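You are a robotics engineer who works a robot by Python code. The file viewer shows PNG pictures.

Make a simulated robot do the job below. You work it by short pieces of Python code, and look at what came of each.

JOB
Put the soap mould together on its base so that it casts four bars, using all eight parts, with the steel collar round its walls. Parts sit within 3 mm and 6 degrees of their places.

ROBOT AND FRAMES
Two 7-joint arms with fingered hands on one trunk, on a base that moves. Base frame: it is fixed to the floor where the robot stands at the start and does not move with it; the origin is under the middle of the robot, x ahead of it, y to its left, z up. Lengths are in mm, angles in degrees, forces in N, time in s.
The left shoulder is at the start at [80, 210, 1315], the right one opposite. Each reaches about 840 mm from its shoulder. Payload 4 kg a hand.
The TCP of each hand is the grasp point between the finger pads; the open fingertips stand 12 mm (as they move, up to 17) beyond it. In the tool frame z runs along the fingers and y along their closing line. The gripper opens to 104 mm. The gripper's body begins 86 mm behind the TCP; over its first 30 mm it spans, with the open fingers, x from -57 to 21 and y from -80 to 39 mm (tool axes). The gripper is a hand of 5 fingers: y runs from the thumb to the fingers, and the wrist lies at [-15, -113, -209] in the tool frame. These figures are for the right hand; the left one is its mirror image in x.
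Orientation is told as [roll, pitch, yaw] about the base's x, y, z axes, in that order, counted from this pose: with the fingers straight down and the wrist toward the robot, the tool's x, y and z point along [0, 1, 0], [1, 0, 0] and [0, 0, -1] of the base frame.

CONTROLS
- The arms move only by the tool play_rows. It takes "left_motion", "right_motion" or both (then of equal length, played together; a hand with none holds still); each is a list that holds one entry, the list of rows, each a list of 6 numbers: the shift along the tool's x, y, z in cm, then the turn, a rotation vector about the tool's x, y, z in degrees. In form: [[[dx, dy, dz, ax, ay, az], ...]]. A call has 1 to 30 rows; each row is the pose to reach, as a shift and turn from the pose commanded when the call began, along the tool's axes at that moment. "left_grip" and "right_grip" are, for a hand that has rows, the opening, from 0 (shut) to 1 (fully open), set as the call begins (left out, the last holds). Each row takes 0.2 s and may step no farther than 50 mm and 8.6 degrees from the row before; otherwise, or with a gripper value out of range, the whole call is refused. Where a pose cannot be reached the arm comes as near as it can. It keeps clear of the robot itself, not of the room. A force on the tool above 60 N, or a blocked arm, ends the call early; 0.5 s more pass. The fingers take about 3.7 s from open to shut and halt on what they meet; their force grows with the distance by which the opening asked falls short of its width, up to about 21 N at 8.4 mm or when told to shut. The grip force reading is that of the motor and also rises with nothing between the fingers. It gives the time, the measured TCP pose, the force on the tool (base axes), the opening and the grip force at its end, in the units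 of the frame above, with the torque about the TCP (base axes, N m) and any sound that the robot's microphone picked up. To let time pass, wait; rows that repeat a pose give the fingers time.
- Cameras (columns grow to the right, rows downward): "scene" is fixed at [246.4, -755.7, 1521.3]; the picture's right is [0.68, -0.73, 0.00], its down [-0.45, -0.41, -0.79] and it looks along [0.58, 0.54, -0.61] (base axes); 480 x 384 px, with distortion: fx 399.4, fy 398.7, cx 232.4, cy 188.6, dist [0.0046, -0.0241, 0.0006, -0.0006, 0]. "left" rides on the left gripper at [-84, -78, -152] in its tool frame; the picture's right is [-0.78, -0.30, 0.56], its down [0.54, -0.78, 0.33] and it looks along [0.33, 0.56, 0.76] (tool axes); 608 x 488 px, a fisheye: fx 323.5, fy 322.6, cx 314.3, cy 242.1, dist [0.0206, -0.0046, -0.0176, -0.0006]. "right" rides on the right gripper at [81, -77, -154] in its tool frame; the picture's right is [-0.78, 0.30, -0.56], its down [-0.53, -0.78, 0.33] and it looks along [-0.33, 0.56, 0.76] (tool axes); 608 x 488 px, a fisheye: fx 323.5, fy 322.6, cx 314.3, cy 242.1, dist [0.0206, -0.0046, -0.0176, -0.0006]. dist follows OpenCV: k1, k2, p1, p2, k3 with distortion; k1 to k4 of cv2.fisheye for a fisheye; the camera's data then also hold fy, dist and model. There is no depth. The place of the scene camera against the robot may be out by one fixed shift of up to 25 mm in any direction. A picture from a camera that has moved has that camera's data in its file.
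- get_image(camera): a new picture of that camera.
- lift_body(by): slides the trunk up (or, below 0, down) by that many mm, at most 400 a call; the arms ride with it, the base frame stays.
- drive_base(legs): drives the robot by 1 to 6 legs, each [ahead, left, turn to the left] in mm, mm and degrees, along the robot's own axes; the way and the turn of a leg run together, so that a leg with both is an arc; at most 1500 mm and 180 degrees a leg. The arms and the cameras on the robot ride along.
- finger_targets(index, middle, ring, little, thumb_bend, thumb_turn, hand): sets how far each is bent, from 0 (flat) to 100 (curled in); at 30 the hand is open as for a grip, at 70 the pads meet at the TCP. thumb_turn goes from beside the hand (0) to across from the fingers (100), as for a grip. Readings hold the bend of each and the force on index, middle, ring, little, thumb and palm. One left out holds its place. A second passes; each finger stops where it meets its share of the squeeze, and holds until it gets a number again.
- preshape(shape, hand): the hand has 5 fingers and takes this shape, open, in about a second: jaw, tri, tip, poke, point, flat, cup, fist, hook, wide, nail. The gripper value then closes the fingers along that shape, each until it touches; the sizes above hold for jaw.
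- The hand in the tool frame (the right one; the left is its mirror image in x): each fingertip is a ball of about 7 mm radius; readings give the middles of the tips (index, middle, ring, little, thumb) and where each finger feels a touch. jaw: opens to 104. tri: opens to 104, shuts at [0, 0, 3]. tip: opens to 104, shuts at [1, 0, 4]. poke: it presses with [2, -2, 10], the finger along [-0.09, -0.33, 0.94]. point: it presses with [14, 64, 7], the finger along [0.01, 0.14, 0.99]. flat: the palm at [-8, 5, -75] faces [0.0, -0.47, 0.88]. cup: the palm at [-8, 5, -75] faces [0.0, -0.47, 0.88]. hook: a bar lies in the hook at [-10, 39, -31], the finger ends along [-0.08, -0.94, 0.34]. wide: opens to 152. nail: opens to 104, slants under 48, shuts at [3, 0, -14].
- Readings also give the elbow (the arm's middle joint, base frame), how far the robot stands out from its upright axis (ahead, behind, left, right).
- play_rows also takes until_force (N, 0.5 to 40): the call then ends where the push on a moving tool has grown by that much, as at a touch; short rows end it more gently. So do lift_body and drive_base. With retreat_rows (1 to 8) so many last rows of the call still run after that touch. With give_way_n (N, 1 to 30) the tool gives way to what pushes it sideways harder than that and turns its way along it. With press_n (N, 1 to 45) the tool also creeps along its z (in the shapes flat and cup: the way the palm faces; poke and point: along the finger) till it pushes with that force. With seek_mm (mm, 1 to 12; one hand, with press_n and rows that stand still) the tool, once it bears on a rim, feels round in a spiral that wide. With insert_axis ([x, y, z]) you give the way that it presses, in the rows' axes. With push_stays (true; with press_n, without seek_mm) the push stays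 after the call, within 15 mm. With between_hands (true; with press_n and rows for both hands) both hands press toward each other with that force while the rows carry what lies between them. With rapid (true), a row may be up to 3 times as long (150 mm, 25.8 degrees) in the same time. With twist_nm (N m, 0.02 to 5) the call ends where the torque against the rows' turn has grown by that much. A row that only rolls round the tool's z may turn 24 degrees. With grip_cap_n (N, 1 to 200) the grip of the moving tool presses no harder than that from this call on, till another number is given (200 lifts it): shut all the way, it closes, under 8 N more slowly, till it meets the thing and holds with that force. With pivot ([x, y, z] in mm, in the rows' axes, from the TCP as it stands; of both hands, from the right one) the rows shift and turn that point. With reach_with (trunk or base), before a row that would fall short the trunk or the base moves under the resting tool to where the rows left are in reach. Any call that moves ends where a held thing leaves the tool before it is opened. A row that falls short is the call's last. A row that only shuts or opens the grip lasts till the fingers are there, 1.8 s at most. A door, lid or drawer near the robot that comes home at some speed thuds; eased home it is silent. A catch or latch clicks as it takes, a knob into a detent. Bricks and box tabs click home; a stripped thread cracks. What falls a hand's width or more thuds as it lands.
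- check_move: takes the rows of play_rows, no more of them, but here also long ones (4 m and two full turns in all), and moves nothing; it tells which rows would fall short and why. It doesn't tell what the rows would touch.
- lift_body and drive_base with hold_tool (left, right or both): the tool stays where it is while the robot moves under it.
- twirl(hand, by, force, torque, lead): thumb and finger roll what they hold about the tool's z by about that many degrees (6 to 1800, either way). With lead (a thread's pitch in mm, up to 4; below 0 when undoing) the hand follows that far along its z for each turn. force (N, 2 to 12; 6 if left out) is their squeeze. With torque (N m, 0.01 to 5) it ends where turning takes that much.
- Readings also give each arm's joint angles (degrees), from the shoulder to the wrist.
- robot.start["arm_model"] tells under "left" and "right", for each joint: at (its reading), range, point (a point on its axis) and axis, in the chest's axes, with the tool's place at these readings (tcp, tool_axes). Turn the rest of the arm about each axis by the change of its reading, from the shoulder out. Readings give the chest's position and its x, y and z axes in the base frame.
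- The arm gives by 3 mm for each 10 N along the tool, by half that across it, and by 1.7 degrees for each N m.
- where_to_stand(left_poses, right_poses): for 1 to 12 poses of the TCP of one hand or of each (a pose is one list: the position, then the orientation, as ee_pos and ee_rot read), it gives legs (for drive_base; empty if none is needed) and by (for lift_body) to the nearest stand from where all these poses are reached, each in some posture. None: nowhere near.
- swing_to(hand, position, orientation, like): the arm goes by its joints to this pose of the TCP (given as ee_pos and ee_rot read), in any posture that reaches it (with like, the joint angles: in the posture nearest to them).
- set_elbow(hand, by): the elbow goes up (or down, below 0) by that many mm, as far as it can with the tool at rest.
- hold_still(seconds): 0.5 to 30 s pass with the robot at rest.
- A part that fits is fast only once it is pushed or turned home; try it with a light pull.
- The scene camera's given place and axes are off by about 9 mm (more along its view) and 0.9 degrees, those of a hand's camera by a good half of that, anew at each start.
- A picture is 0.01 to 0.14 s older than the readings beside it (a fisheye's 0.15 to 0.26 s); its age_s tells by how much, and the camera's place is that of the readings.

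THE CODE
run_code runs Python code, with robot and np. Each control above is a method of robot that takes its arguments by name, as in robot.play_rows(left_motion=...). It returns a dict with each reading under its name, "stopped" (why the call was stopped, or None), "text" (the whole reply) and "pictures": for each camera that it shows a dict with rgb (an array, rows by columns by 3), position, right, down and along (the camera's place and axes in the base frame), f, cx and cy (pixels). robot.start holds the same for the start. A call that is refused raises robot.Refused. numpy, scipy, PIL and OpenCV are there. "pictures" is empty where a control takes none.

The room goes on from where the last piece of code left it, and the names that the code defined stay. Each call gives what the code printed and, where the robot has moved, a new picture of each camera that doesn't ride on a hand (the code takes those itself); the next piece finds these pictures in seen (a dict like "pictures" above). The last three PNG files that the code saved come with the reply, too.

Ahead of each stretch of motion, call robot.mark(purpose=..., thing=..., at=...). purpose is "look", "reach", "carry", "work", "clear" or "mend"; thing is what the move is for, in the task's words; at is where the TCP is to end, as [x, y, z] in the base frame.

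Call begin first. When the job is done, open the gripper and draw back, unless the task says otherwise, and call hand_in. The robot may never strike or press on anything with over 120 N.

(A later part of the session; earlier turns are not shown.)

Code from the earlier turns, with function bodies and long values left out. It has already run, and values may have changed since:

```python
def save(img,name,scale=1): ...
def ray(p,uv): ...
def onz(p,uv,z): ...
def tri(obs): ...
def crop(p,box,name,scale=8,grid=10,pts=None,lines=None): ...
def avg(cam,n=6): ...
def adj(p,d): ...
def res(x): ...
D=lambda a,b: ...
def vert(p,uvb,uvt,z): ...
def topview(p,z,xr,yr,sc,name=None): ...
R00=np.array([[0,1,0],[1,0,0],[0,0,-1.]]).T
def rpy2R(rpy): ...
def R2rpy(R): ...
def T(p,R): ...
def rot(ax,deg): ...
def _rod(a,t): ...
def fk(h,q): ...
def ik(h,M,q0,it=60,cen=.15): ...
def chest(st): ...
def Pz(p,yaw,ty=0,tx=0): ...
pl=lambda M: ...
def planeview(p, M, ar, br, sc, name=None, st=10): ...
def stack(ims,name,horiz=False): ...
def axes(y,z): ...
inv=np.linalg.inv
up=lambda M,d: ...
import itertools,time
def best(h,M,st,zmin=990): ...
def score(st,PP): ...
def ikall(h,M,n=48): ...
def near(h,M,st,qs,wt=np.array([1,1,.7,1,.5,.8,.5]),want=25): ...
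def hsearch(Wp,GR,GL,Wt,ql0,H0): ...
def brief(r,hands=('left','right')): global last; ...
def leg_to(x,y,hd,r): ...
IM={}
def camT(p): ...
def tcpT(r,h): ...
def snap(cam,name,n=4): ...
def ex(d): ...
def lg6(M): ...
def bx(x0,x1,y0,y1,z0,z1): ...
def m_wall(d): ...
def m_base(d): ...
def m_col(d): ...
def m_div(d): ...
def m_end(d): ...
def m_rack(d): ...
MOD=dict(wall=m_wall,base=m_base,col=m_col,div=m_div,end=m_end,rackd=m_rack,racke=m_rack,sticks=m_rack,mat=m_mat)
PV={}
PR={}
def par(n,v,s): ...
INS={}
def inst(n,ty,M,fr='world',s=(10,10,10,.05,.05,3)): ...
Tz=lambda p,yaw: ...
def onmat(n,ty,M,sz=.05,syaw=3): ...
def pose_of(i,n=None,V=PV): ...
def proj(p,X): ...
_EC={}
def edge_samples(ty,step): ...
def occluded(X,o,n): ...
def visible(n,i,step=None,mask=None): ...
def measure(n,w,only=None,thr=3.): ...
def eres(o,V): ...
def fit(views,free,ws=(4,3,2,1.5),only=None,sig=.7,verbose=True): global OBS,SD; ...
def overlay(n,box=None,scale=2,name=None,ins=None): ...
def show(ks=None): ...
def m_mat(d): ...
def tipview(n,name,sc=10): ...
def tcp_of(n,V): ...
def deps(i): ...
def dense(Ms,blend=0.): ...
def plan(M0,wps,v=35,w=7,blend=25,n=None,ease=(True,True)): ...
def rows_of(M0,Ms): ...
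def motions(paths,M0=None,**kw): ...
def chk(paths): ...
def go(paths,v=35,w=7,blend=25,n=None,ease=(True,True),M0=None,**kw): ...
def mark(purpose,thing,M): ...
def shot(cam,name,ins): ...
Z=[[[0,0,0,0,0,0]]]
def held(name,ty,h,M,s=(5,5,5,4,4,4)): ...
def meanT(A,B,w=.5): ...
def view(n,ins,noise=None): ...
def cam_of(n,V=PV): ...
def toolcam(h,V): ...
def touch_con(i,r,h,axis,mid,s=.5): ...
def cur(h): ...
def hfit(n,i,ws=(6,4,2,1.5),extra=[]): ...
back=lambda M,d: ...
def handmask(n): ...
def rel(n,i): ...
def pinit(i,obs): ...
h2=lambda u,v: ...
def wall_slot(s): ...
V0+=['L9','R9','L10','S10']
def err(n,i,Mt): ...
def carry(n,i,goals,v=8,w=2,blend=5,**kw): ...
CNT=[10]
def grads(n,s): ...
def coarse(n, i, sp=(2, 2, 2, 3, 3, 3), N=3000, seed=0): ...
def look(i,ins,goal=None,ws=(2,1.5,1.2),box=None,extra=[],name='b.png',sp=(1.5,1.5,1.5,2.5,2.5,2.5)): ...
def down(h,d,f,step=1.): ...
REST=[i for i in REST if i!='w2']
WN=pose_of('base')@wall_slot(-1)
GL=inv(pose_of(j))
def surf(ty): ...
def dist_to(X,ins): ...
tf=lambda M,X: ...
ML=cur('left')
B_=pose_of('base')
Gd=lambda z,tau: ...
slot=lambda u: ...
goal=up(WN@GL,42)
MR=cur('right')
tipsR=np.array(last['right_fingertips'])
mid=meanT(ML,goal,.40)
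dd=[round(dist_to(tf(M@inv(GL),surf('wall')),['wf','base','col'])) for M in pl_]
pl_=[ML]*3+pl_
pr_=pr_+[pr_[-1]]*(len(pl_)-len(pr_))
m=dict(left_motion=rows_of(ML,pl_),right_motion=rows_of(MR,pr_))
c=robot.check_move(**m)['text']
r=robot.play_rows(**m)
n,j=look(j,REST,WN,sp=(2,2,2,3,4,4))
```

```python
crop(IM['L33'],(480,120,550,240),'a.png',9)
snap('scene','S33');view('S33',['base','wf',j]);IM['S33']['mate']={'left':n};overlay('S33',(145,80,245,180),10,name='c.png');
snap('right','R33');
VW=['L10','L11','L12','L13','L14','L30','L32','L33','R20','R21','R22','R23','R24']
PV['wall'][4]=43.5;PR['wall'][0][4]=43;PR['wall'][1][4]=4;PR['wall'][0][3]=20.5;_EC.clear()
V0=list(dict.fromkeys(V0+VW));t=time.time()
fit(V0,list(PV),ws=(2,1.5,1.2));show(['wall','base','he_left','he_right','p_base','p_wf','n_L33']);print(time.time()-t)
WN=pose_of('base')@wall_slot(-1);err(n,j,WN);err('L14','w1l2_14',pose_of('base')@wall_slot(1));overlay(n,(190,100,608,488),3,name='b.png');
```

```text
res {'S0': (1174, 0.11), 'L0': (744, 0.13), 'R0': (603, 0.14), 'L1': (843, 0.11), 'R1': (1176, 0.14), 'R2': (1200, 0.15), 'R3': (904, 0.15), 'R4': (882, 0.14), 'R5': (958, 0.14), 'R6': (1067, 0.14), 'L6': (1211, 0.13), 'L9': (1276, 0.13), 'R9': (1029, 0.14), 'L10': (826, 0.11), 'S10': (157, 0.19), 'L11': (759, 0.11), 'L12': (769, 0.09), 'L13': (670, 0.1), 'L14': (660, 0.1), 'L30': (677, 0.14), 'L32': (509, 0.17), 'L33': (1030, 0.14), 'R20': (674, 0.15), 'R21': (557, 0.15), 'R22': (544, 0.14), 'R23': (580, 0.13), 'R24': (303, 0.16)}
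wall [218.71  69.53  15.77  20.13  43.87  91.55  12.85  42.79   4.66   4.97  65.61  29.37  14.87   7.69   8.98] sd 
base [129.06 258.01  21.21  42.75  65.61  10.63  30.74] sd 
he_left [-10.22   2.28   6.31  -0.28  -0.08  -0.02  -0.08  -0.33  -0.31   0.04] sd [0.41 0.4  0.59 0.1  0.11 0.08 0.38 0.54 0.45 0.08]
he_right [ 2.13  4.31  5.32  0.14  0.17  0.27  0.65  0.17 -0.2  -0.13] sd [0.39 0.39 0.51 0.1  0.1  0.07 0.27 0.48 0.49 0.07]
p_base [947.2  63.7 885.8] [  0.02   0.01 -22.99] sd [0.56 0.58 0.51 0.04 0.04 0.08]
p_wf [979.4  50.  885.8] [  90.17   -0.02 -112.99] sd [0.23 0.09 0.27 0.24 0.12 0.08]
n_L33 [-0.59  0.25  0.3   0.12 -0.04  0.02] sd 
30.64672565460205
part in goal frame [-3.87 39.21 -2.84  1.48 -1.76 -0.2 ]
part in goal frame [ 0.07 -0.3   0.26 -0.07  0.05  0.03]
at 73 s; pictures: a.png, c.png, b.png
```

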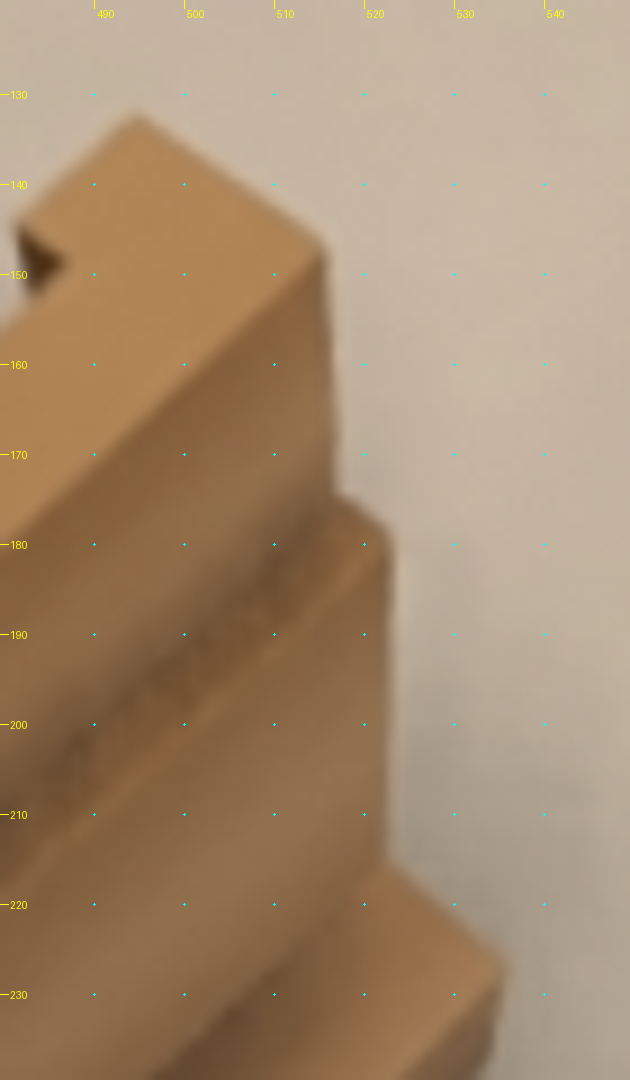

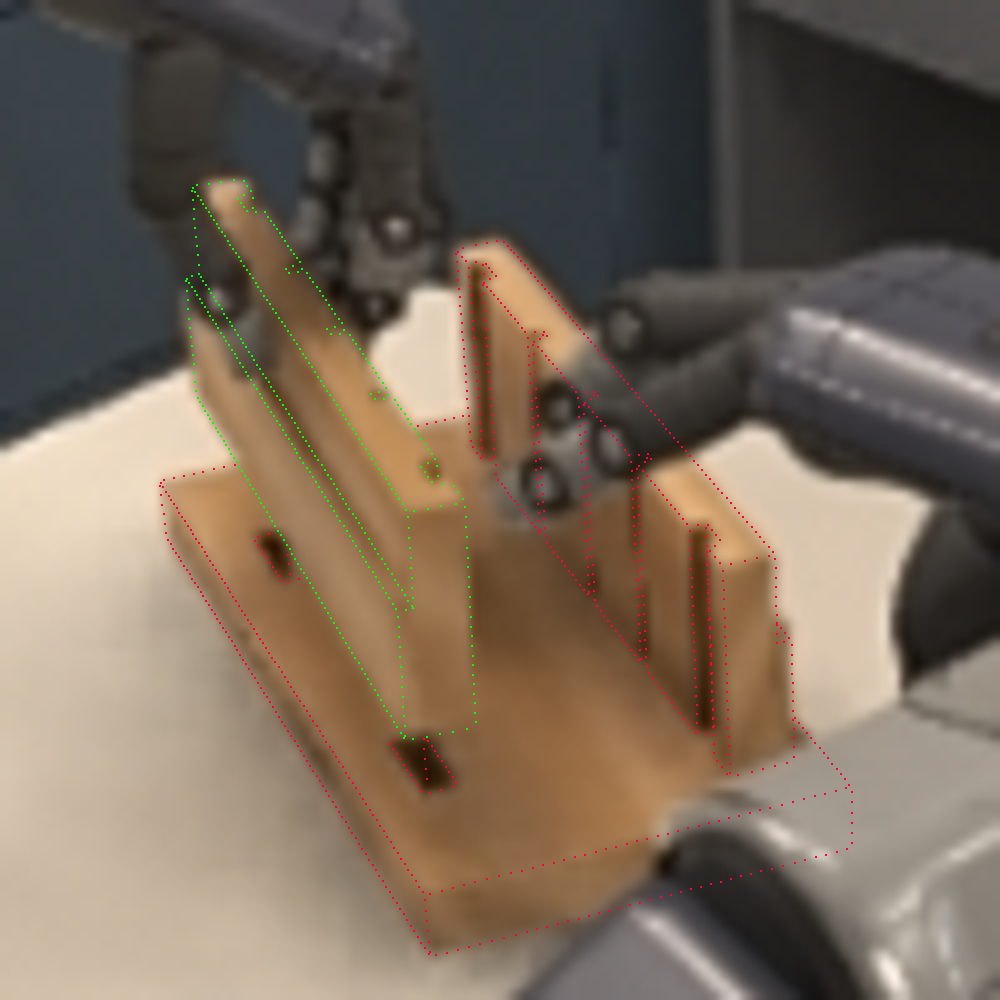

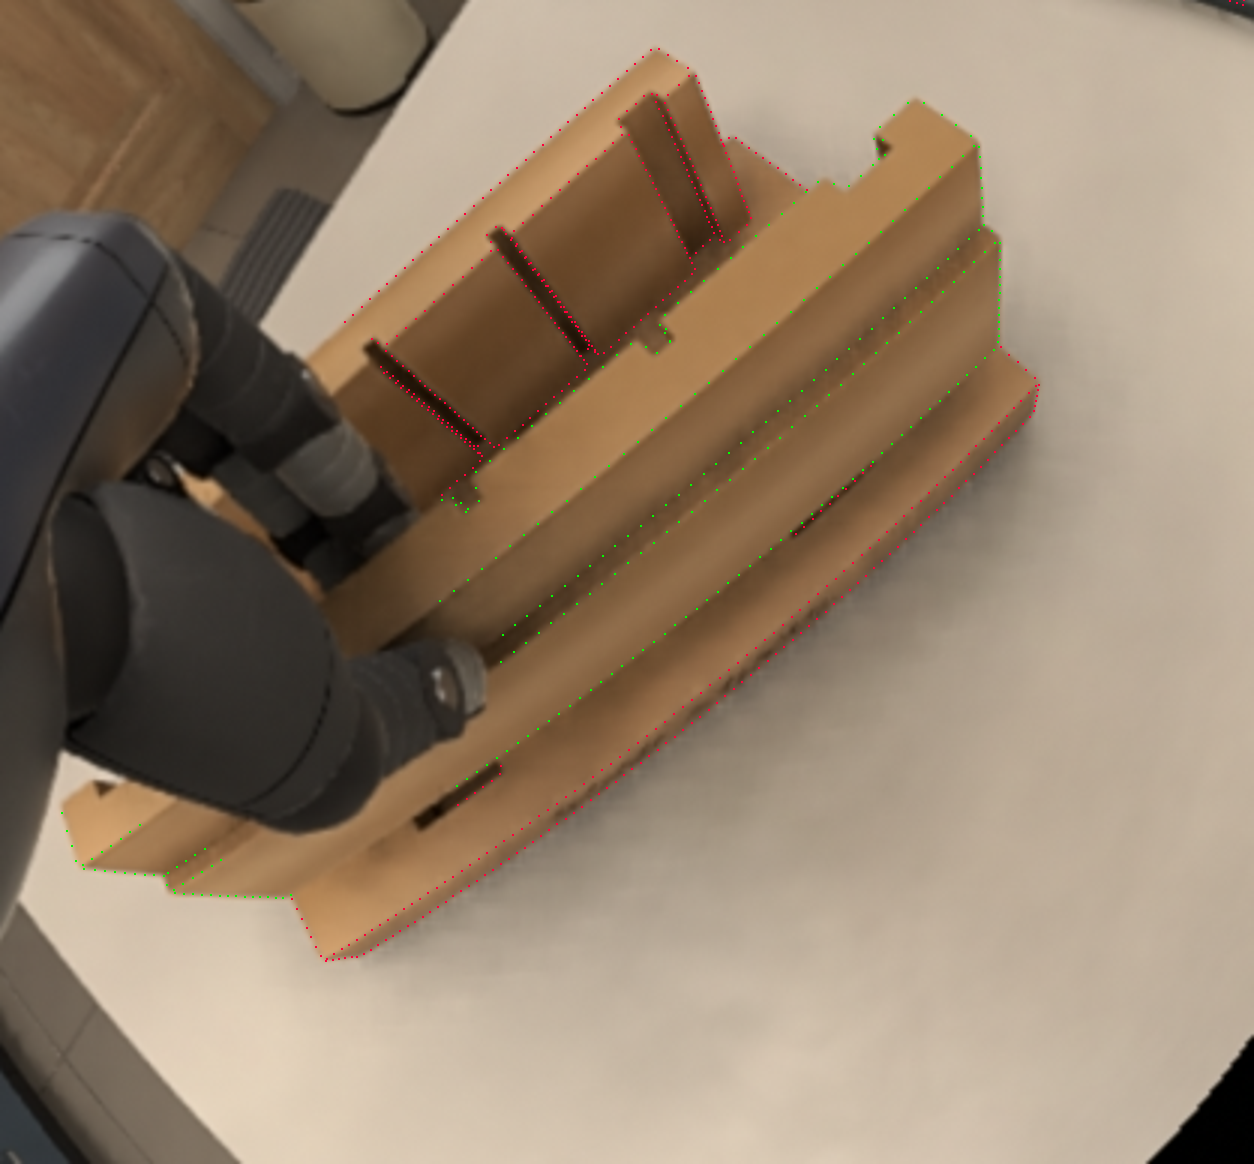

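```python
r=carry(n,j,[up(WN,18)])
n,j=look(j,REST,WN)
```

```text
rows 5 [ 0.52 -0.05  2.09 -1.53  0.54 -1.64]
t 74.2 stopped: None | base [239.5, -121.7, -10.2] chest [243.4, -122.1, 1315.6]
  left [920.9, 101.8, 962.1] [-3.8, -2.3, -33.0] F [0.5, -0.1, -2.4] Tq [0.06, -0.03, 0.03] w 6.6 gf 21.1 [13.6, 4.1, 3.7, 0.0, 20.5, 0.1]
    q [20.0, 45.9, 8.8, 55.3, 25.9, -77.5, -49.7] elb [556.5, 103.1, 1089.6]
   left_touch [[-2.4, 5.2, 2.7], [9.5, 3.0, 4.7], [27.0, 0.1, 0.6], None, [1.7, -12.4, 2.7]]
   left joints allow a turn about the tool's z of [40.0, -130.0]
coarse [0.09 0.38 0.27 0.06 0.26 0.13] 119.8 was 116.5
res {'L34': (965, 0.14)}
L34 w2l_34 n [-1.9   0.39 -0.85  0.02 -0.02  0.03] slip [ 0.3  -0.05 -0.03  0.08 -0.31  0.02] sd [0.12 0.19 0.09 0.09 0.09 0.18]
part in goal frame [ 1.43 20.09 -0.53  0.53 -0.27 -0.17]
[[-1.0, 9.0, 2.8], [12.2, 7.8, 3.7], [26.7, 3.4, 1.2], [43.1, 4.6, -11.4], [1.3, -16.9, 2.9]]
at 74 s; pictures: scene, b.png
```

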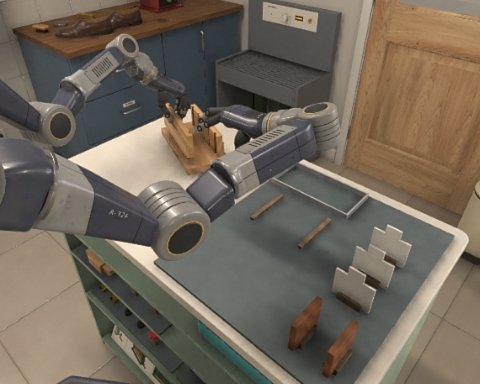

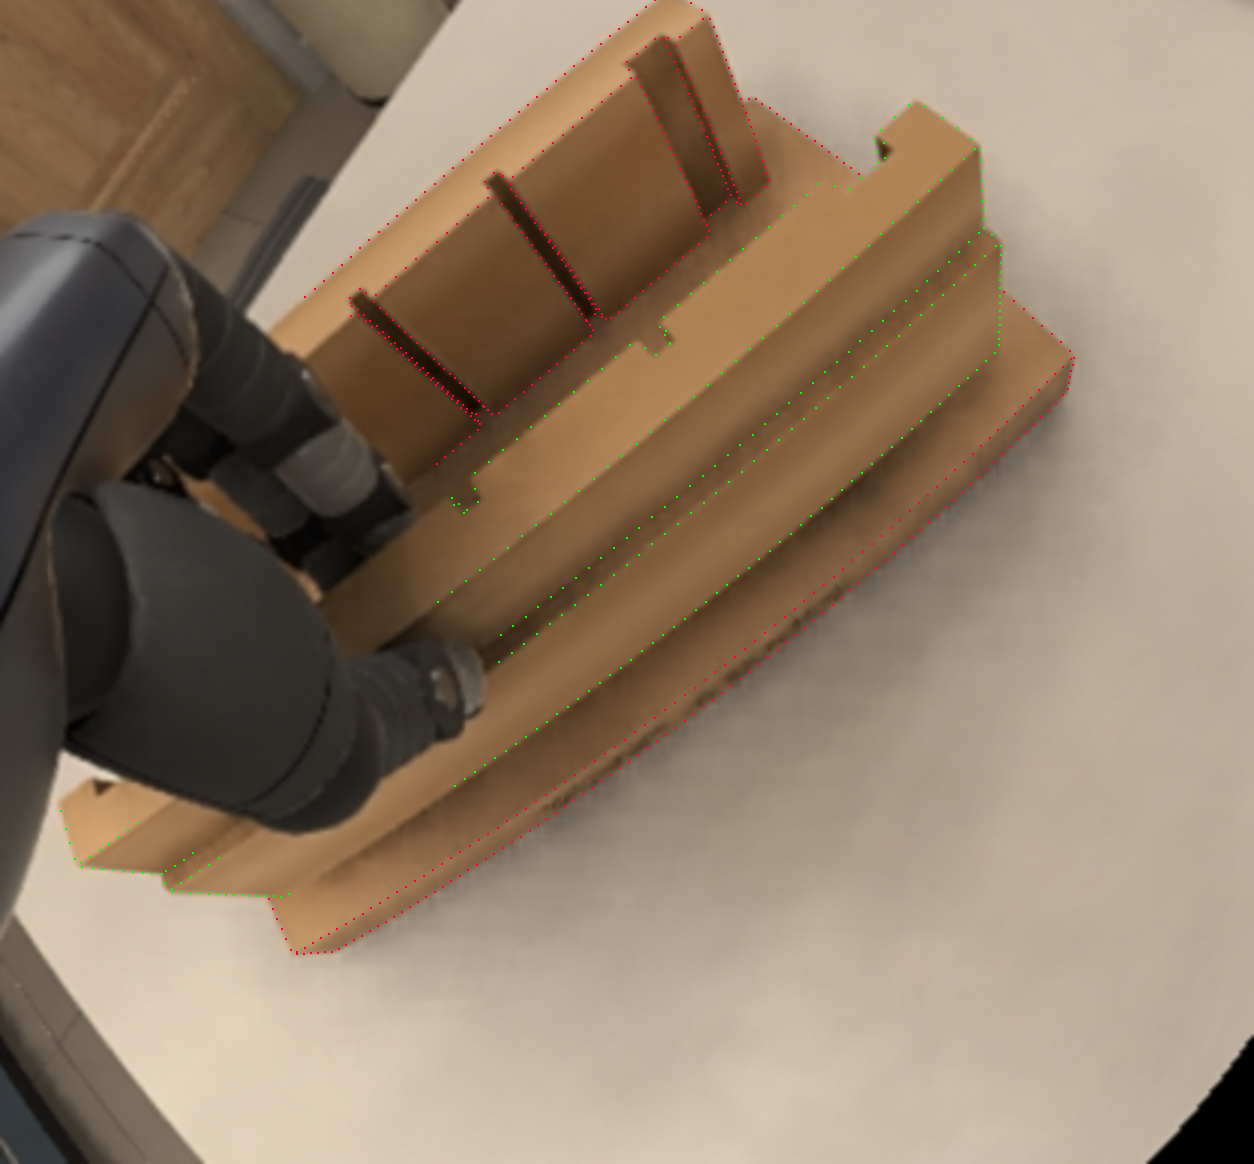

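```python
r=carry(n,j,[up(WN,16.5)],v=3,w=.7)
n,j=look(j,REST,WN)
e=lg6(inv(WN)@pose_of(j,n))
if abs(e[0])<1.2 and abs(e[2])<1.2 and np.abs(e[3:]).max()<1:
    r=carry(n,j,[up(WN,min(e[1]-.3,16)),up(WN,-4)],v=2.5,w=.7,blend=1,until_force=5)
    n,j=look(j,REST,WN)
```

```text
rows 3 [-0.14  0.    0.37 -0.51  0.27 -0.22]
t 75.1 stopped: None | base [239.5, -121.7, -10.2] chest [243.4, -122.0, 1315.6]
  left [921.0, 100.2, 958.8] [-3.3, -2.9, -33.0] F [0.5, -0.1, -2.3] Tq [0.02, -0.03, 0.02] w 6.6 gf 20.9 [13.7, 4.1, 3.7, 0.0, 20.5, 0.1]
    q [19.9, 45.0, 9.0, 55.9, 26.2, -76.7, -50.2] elb [549.9, 102.1, 1088.5]
   left_touch [[-2.5, 5.3, 2.4], [10.4, 2.9, 4.6], [27.6, -0.6, 1.1], None, [2.4, -12.1, 3.1]]
   left joints allow a turn about the tool's z of [40.0, -140.0]
coarse [-0.12  0.18  0.16 -0.02  0.15 -0.11] 117.5 was 115.9
res {'L35': (961, 0.14)}
L35 w2l_35 n [-1.7  -0.32 -0.9   0.06 -0.04  0.02] slip [-0.03  0.07 -0.07  0.02 -0.07 -0.12] sd [0.12 0.2  0.09 0.09 0.11 0.21]
part in goal frame [ 0.81 16.44 -0.61 -0.11 -0.33  0.  ]
[[-1.0, 9.0, 2.8], [12.2, 7.8, 3.7], [26.7, 3.4, 1.2], [43.1, 4.6, -11.4], [1.3, -16.9, 2.9]]
rows 10 [ 0.05 -0.03  2.05  0.08 -0.   -0.34]
t 76.6 stopped: stopped in row 5 (left hand): the force on the tool changed by as much as was asked; the commanded pose now lies on the row's line, as far along as the tool got | base [239.5, -121.7, -10.2] chest [243.1, -122.0, 1315.6]
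  left [920.5, 97.2, 956.0] [-3.4, -2.7, -32.6] F [-0.8, 0.5, -1.5] Tq [0.07, 0.02, -0.01] w 5.8 gf 21.1 [13.4, 3.3, 2.9, 0.0, 19.5, 0.0]
    q [19.6, 44.7, 8.9, 55.8, 25.9, -76.0, -49.7] elb [551.4, 98.3, 1088.5]
   left_touch [[-2.0, 4.7, 2.7], [11.3, 3.3, 3.2], [27.8, 0.2, 0.9], None, [2.5, -11.5, 3.3]]
   left joints allow a turn about the tool's z of [40.0, -130.0]
   stopped in row 5 (left hand) the force on the tool changed by as much as was asked; the commanded pose now lies on the row's line, as far along as the tool got
coarse [-0.17  0.5   0.66  1.09  0.53 -0.12] 115.7 was 107.8
res {'L36': (931, 0.13)}
L36 w2l_36 n [-1.06  0.62  0.14  0.03 -0.08  0.06] slip [ 0.47 -0.39 -0.97  1.09 -0.13  0.42] sd [0.12 0.2  0.09 0.09 0.1  0.19]
part in goal frame [-0.1  11.99  0.19  1.13  0.01  0.44]
[[-1.0, 9.0, 2.8], [12.2, 7.8, 3.7], [29.1, 4.3, 1.5], [43.1, 4.6, -11.4], [1.3, -16.9, 2.9]]
at 77 s; pictures: scene, b.png
```

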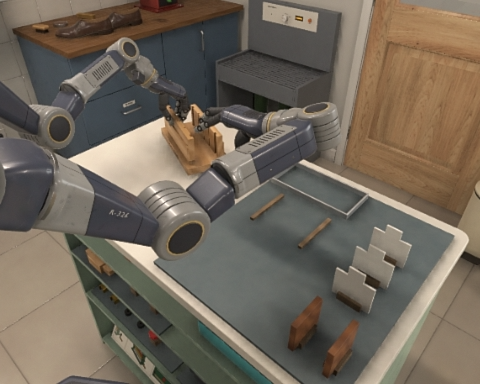

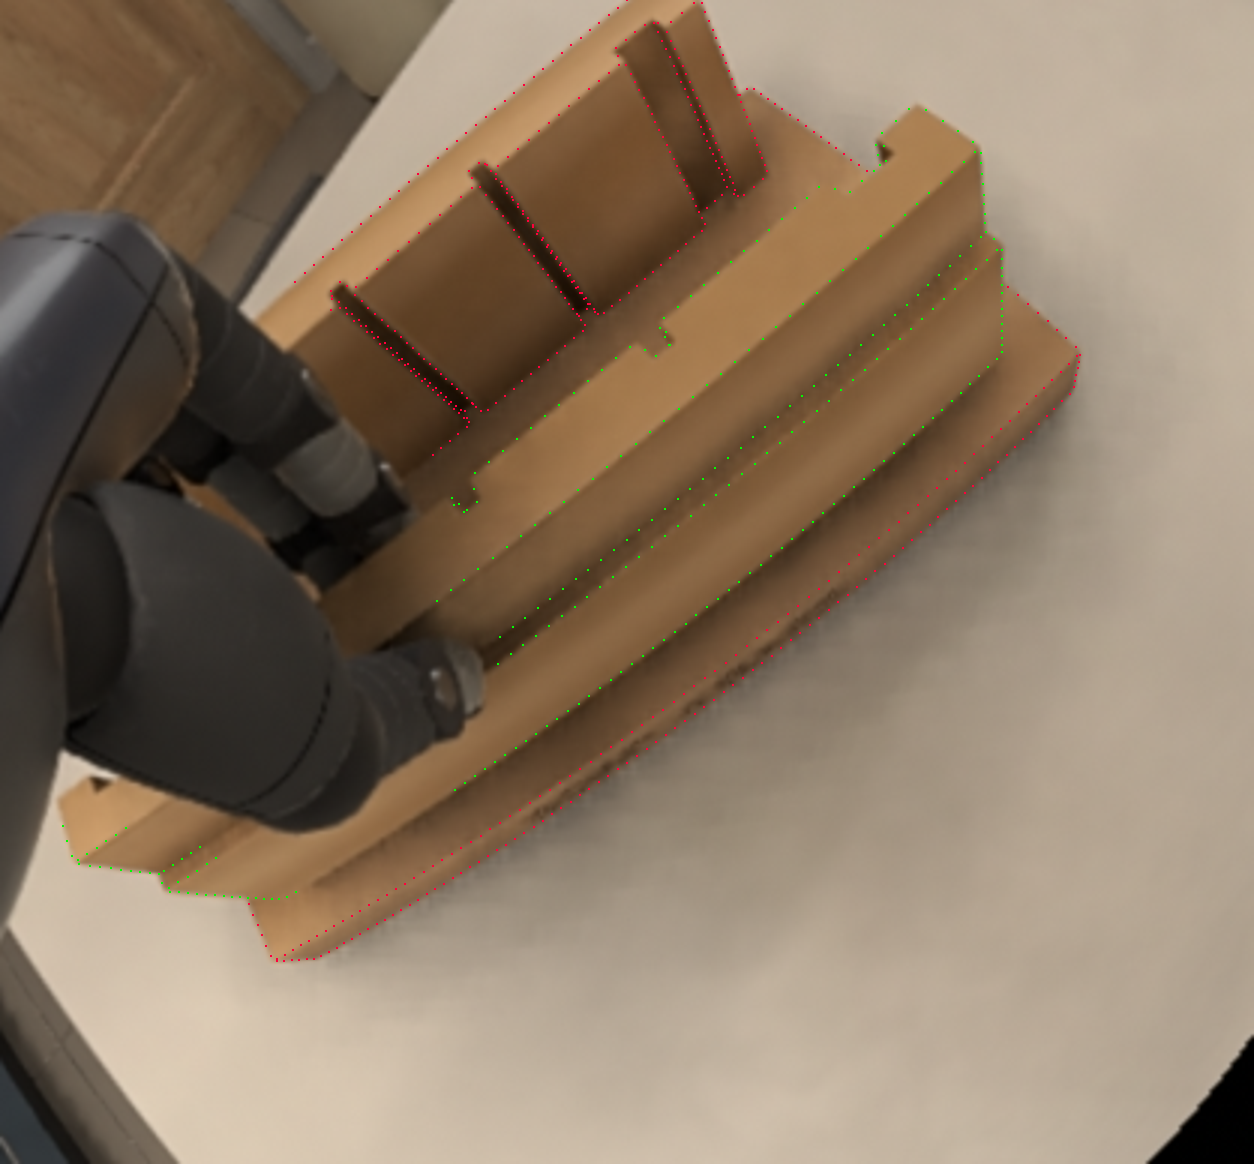

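```python
mark('work','second long wall',WN@inv(pose_of(j)))
r=carry(n,j,[up(WN,-4)],v=2,w=.5,until_force=7)
n,j=look(j,REST,WN)
```

```text
rows 10 [ 0.13 -0.22  1.61 -1.19 -0.25  0.07]
t 79.0 stopped: None | base [239.5, -121.7, -10.2] chest [242.6, -122.3, 1316.1]
  left [920.8, 99.5, 943.3] [-3.6, -4.2, -32.5] F [1.0, -0.3, 2.6] Tq [0.09, 0.01, -0.04] w 5.9 gf 21.3 [13.9, 4.1, 3.2, 0.0, 19.8, 0.0]
    q [20.0, 43.4, 9.6, 54.8, 27.5, -73.9, -52.0] elb [544.8, 97.0, 1082.9]
   left_touch [[-2.2, 5.2, 3.1], [11.1, 2.7, 3.7], [28.1, -0.4, 1.4], None, [1.8, -11.7, 3.5]]
   left joints allow a turn about the tool's z of [40.0, -140.0]
coarse [-0.42  0.59 -0.43 -2.    0.8  -0.22] 82.7 was 71.1
res {'L37': (900, 0.15)}
L37 w2l_37 n [-2.47 -0.29 -0.31  0.03 -0.03  0.09] slip [-0.02  0.41  0.82 -0.58  0.09  0.06] sd [0.13 0.22 0.24 0.22 0.12 0.23]
part in goal frame [-0.06  0.34  0.36 -0.8   0.04  0.03]
[[-1.0, 9.0, 2.8], [12.2, 7.8, 3.7], [29.1, 4.3, 1.5], [43.1, 4.6, -11.4], [1.3, -16.9, 2.9]]
at 79 s; pictures: scene, b.png
```

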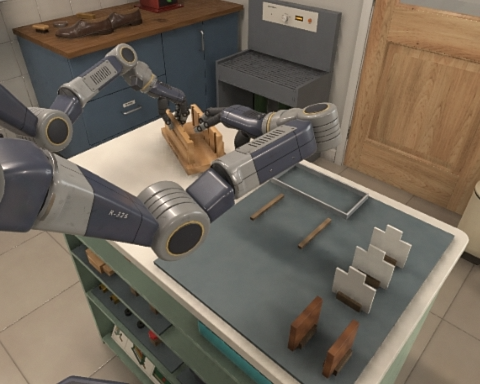

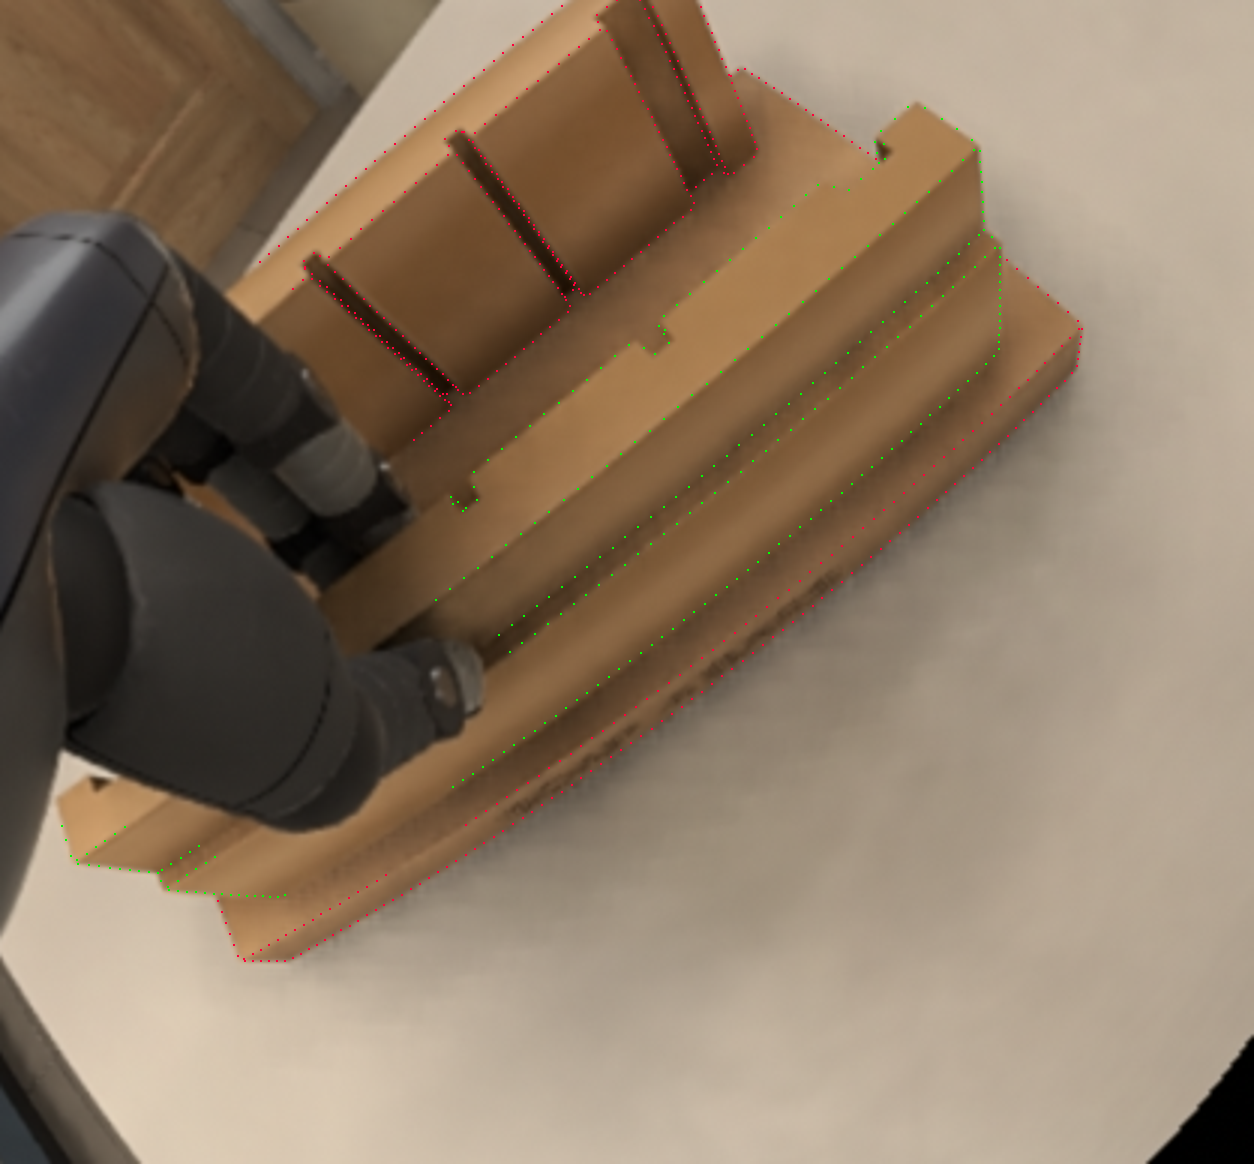

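```python
inst('wn','wall',wall_slot(-1),'base',(.5,.1,.5,1,.3,.1));REST=REST+['wn']
B_=pose_of('base');Rz=lambda a:Tz([0,0,0],a)
for tau in(15,25):
  com=[slot(91)@Gd(60,tau),slot(91)@Gd(150,tau),slot(-91)@Gd(150,tau),pose_of('d1')@Gd(120,10),pose_of('d3')@Gd(85,10),slot(43)@Gd(85,10),pose_of('col')@Gd(10,0),B_@Gd(50,0)]
  for nm,es in(('e1 +90 only',[pose_of('e1')@Gd(60,tau),pose_of('e1')@Gd(95,tau)]),('both -90',[pose_of(e)@Rz(180)@Gd(z,tau) for e in('e1','e2') for z in(60,95)])):
    PB=[('right',M) for M in es+com]
    out=[(*score([255,y,hd,z],PB),(y,hd,z)) for y,hd,z in itertools.product([-160,-120,-80,-40,0,40],[0,10,20,30,40],[1260,1315])]
    print(tau,nm)
    for o in sorted(out,key=lambda o:-o[0])[:5]:print(o)
```

```text
15 e1 +90 only
(np.float64(5.79406843703174), array([ 8.,  6., 39., 43., 51., 38., 19., 48., 21., 56.]), (40, 20, 1260))
(np.float64(5.03030195546814), array([11.,  5., 18., 30., 50., 27., 50., 39., 52., 33.]), (-160, 40, 1315))
(np.float64(3.985342527973586), array([ 6.,  4., 23., 34., 56., 39., 29., 39., 17., 43.]), (0, 20, 1315))
(np.float64(3.8122972592184015), array([ 7.,  4.,  4., 22., 56., 30., 53., 32., 43., 27.]), (-120, 30, 1315))
(np.float64(0.6488959415411557), array([ 6.,  1., 32., 41., 46., 30., 51., 47., 49., 45.]), (-120, 40, 1315))
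15 both -90
(np.float64(34.31485181620977), array([60., 57., 49., 50., 48., 56., 37., 34., 38., 58., 38., 61.]), (-40, 40, 1315))
(np.float64(34.26051570088647), array([59., 56., 58., 57., 47., 50., 42., 34., 35., 56., 37., 58.]), (0, 30, 1260))
(np.float64(34.001356235990166), array([58., 55., 63., 62., 34., 43., 48., 36., 42., 47., 35., 49.]), (-40, 30, 1315))
(np.float64(32.77053127343778), array([53., 51., 60., 56., 41., 45., 47., 33., 48., 52., 44., 55.]), (-40, 30, 1260))
(np.float64(31.45173068292175), array([55., 53., 50., 50., 54., 51., 35., 31., 40., 55., 47., 57.]), (-40, 40, 1260))
25 e1 +90 only
(np.float64(9.291893192003094), array([12.,  9., 27., 38., 50., 27., 50., 39., 52., 33.]), (-160, 40, 1315))
(np.float64(8.501889719274175), array([11.,  9., 19., 32., 58., 30., 53., 32., 43., 27.]), (-120, 30, 1315))
(np.float64(7.263953528330205), array([ 9.,  7., 21., 28., 54., 38., 32., 24., 15., 32.]), (0, 10, 1260))
(np.float64(4.568809636768015), array([ 8.,  5.,  5., 23., 58., 36., 52., 21., 31., 19.]), (-80, 20, 1315))
(np.float64(4.5319122723864), array([ 7.,  5., 39., 48., 46., 30., 51., 47., 49., 45.]), (-120, 40, 1315))
25 both -90
(np.float64(34.54013064844604), array([58., 58., 62., 60., 42., 51., 48., 36., 42., 47., 35., 49.]), (-40, 30, 1315))
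(np.float64(34.31485181620977), array([60., 59., 49., 50., 55., 58., 39., 34., 38., 58., 38., 61.]), (-40, 40, 1315))
(np.float64(34.26051570088647), array([59., 56., 58., 56., 55., 53., 42., 34., 35., 56., 37., 58.]), (0, 30, 1260))
(np.float64(32.77053127343778), array([57., 57., 59., 56., 49., 53., 47., 33., 48., 52., 44., 55.]), (-40, 30, 1260))
(np.float64(32.55664966698676), array([55., 55., 60., 59., 33., 43., 53., 33., 53., 41., 40., 40.]), (-80, 30, 1315))
at 79 s; pictures: none, as the robot has not moved
```

```python
ML=cur('left');mark('clear','second long wall',up(ML,45))
r=robot.play_rows(left_motion=Z,left_grip=0.3);brief(r,['left'])
mark('reach','first end wall',pose_of('e2')@Gd(60,15))
r=robot.preshape(shape='tri',hand='right');brief(r,['right']);print(r['right_fingertips'],r['right_bend'])
save(snap('right','R38')['rgb'],'a.png',2)
for tau in(10,20):
    G=pose_of('e2')@Gd(60,tau);chk({'right':[up(G,45),G,up(G,30)]})
```

```text
t 81.2 stopped: None | base [239.5, -121.7, -10.2] chest [243.1, -121.8, 1316.0]
  left [920.4, 99.7, 943.4] [-3.8, -4.0, -32.6] F [0.2, -0.2, 0.6] Tq [0.0, 0.02, -0.02] w 31.0 gf 0.0 [0.0, 0.0, 0.1, 0.0, 0.0, 0.0]
    q [20.0, 43.4, 9.6, 54.9, 27.5, -74.1, -51.9] elb [544.8, 97.0, 1082.9]
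   left_mean force [0.09, -0.15, -0.13]
   right_mean force [0.04, 0.05, -0.11]
   left joints allow a turn about the tool's z of [40.0, -140.0]
t 82.2 stopped: None | base [239.5, -121.7, -10.2] chest [243.1, -121.9, 1316.0]
  right [756.3, -229.9, 1074.5] [6.4, -33.9, 91.9] F [-0.7, -0.7, -0.4] Tq [0.01, 0.02, 0.01] w 98.0 gf 0.1 [0.0, 0.0, 0.1, 0.0, 0.1, 0.1]
    q [-1.7, 53.9, 5.3, 44.3, 68.4, -110.8, -83.0] elb [509.9, -374.1, 1122.4]
[[9.0, 57.2, 2.1], [-9.2, 59.1, 3.8], [-24.9, -7.1, -53.2], [-36.8, -8.1, -56.1], [-0.2, -58.9, 2.2]] [31.0, 30.0, 94.0, 92.0, 33.0, 97.0]
every row is in reach
right fingertips at the last pose, as now bent (base frame): [[629.0, -566.0, 955.0], [647.0, -564.0, 958.0], [653.0, -630.0, 1016.0], [664.0, -632.0, 1022.0], [638.0, -682.0, 958.0]]
every row is in reach
right fingertips at the last pose, as now bent (base frame): [[630.0, -566.0, 954.0], [648.0, -564.0, 959.0], [643.0, -630.0, 1018.0], [653.0, -632.0, 1025.0], [639.0, -682.0, 958.0]]
at 82 s; pictures: scene, a.png
```

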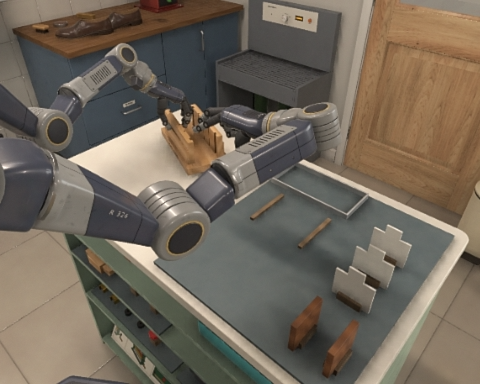

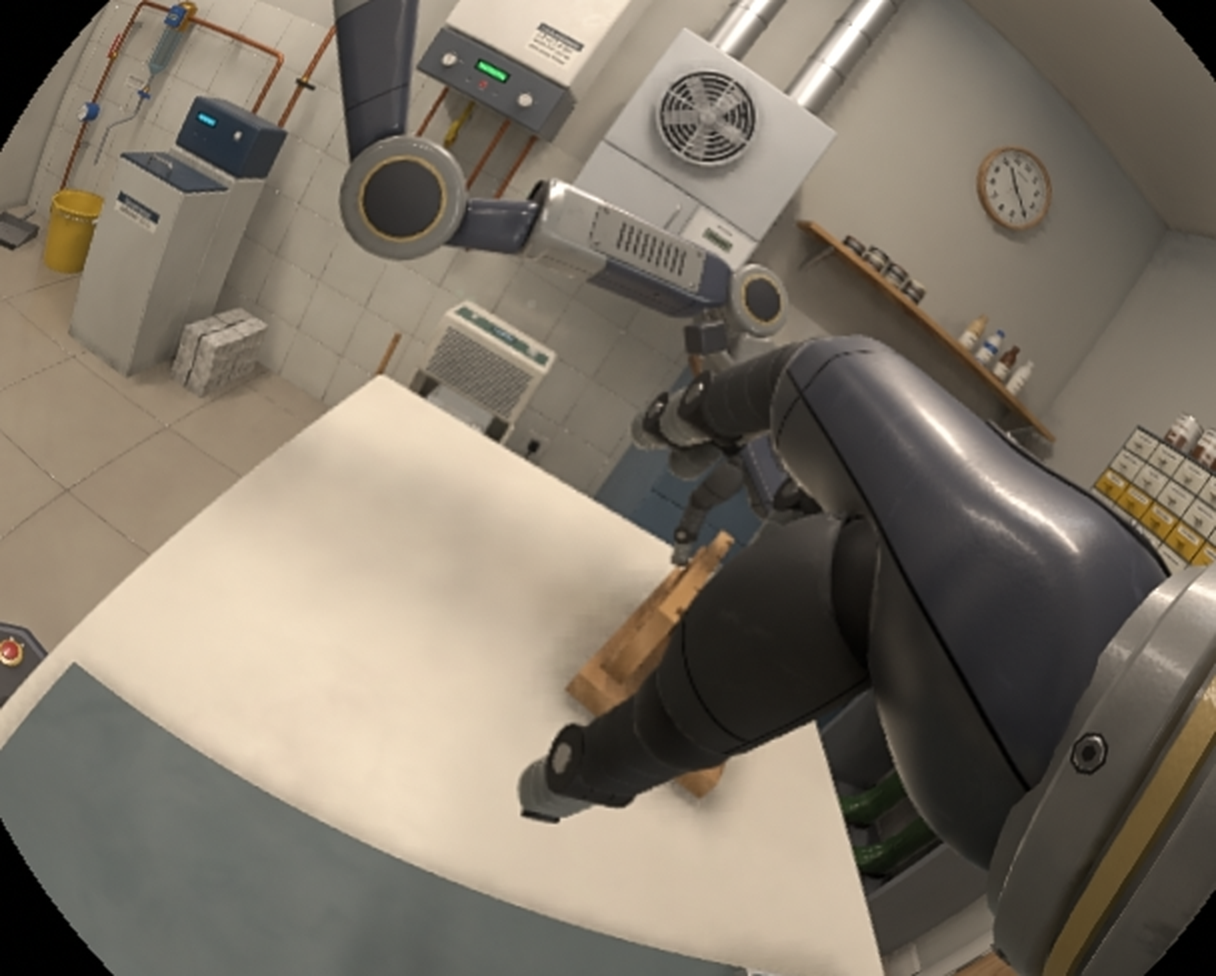

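```python
TAU=12;GE=Gd(58,TAU)
park=Tz([240,-122,0],-10.2)@Pz([470,200,1100],0)
paths={'left':[up(ML,48),park],'right':[up(pose_of('e2')@GE,45)]}
c=robot.check_move(**motions(paths,v=32,w=6,blend=15))['text'];print(c);assert c.startswith('every')
r=go(paths,v=32,w=6,blend=15,right_grip=0.34);print(r['right_fingertips'])
CNT[0]=40
def see(h,ins,free=[],ws=(5,3),name='a.png',box=None,sc=2):
    CNT[0]+=1;n=h[0].upper()+str(CNT[0]);shot(h,n,ins)
    fit([n],['n_'+n],ws=ws,verbose=False);fit([n],['n_'+n]+free,ws=(2,1.5));show();overlay(n,box,sc,name=name);return n
n=see('right',REST);nl=see('left',REST,['p_wn'],name='b.png')
```

```text
every row is in reach
left fingertips at the last pose, as now bent (base frame): [[758.0, -20.0, 1093.0], [761.0, -3.0, 1093.0], [766.0, 14.0, 1097.0], [769.0, 27.0, 1109.0], [714.0, -5.0, 1094.0]]
right fingertips at the last pose, as now bent (base frame): [[630.0, -566.0, 968.0], [647.0, -564.0, 971.0], [651.0, -630.0, 1030.0], [662.0, -632.0, 1035.0], [638.0, -682.0, 971.0]]
rows 15
t 86.3 stopped: None | base [239.5, -121.7, -10.2] chest [242.2, -123.4, 1316.0]
  left [736.1, -9.0, 1097.2] [0.4, -0.6, -10.1] F [-0.1, 0.4, -1.0] Tq [0.02, -0.01, 0.02] w 30.7 gf 0.0 [0.0, 0.1, 0.0, 0.0, 0.0, 0.1]
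    q [0.4, 28.6, 0.2, 118.5, 0.1, -109.5, -0.6] elb [478.8, 48.2, 1039.5]
  right [636.3, -623.2, 972.7] [-11.9, -0.1, 90.1] F [0.1, -0.4, 0.4] Tq [0.01, -0.01, -0.01] w 33.4 gf 0.2 [0.0, 0.0, 0.0, 0.0, 0.0, 0.0]
    q [59.3, 56.9, -47.6, 50.3, 76.2, -105.7, -121.6] elb [354.1, -576.8, 1138.7]
   left joints allow a turn about the tool's z of [210.0, -200.0]
   right joints allow a turn about the tool's z of [220.0, -70.0]
  off left [-1.64 -0.9   3.57 -0.58  0.36 -0.1 ]
  off right [ 1.68 -0.24  0.98 -0.15  0.11  0.02]
[[8.2, 23.9, 3.6], [-8.6, 25.5, 4.2], [-25.4, -5.9, -56.5], [-36.1, -7.5, -62.1], [-0.4, -26.3, 3.8]]
res {'R41': (552, 0.27)}
n_R41 [-0.01  0.55 -0.76 -0.02  0.02  0.06] sd 
res {'L42': (635, 0.14)}
n_L42 [-1.52 -0.03  0.48  0.03 -0.    0.03] sd 
p_wn [915.1  77.7 885.8] [90.04  0.01 66.97] sd [0.35 0.1  0.45 0.49 0.26 0.1 ]
at 86 s; pictures: scene, a.png, b.png
```

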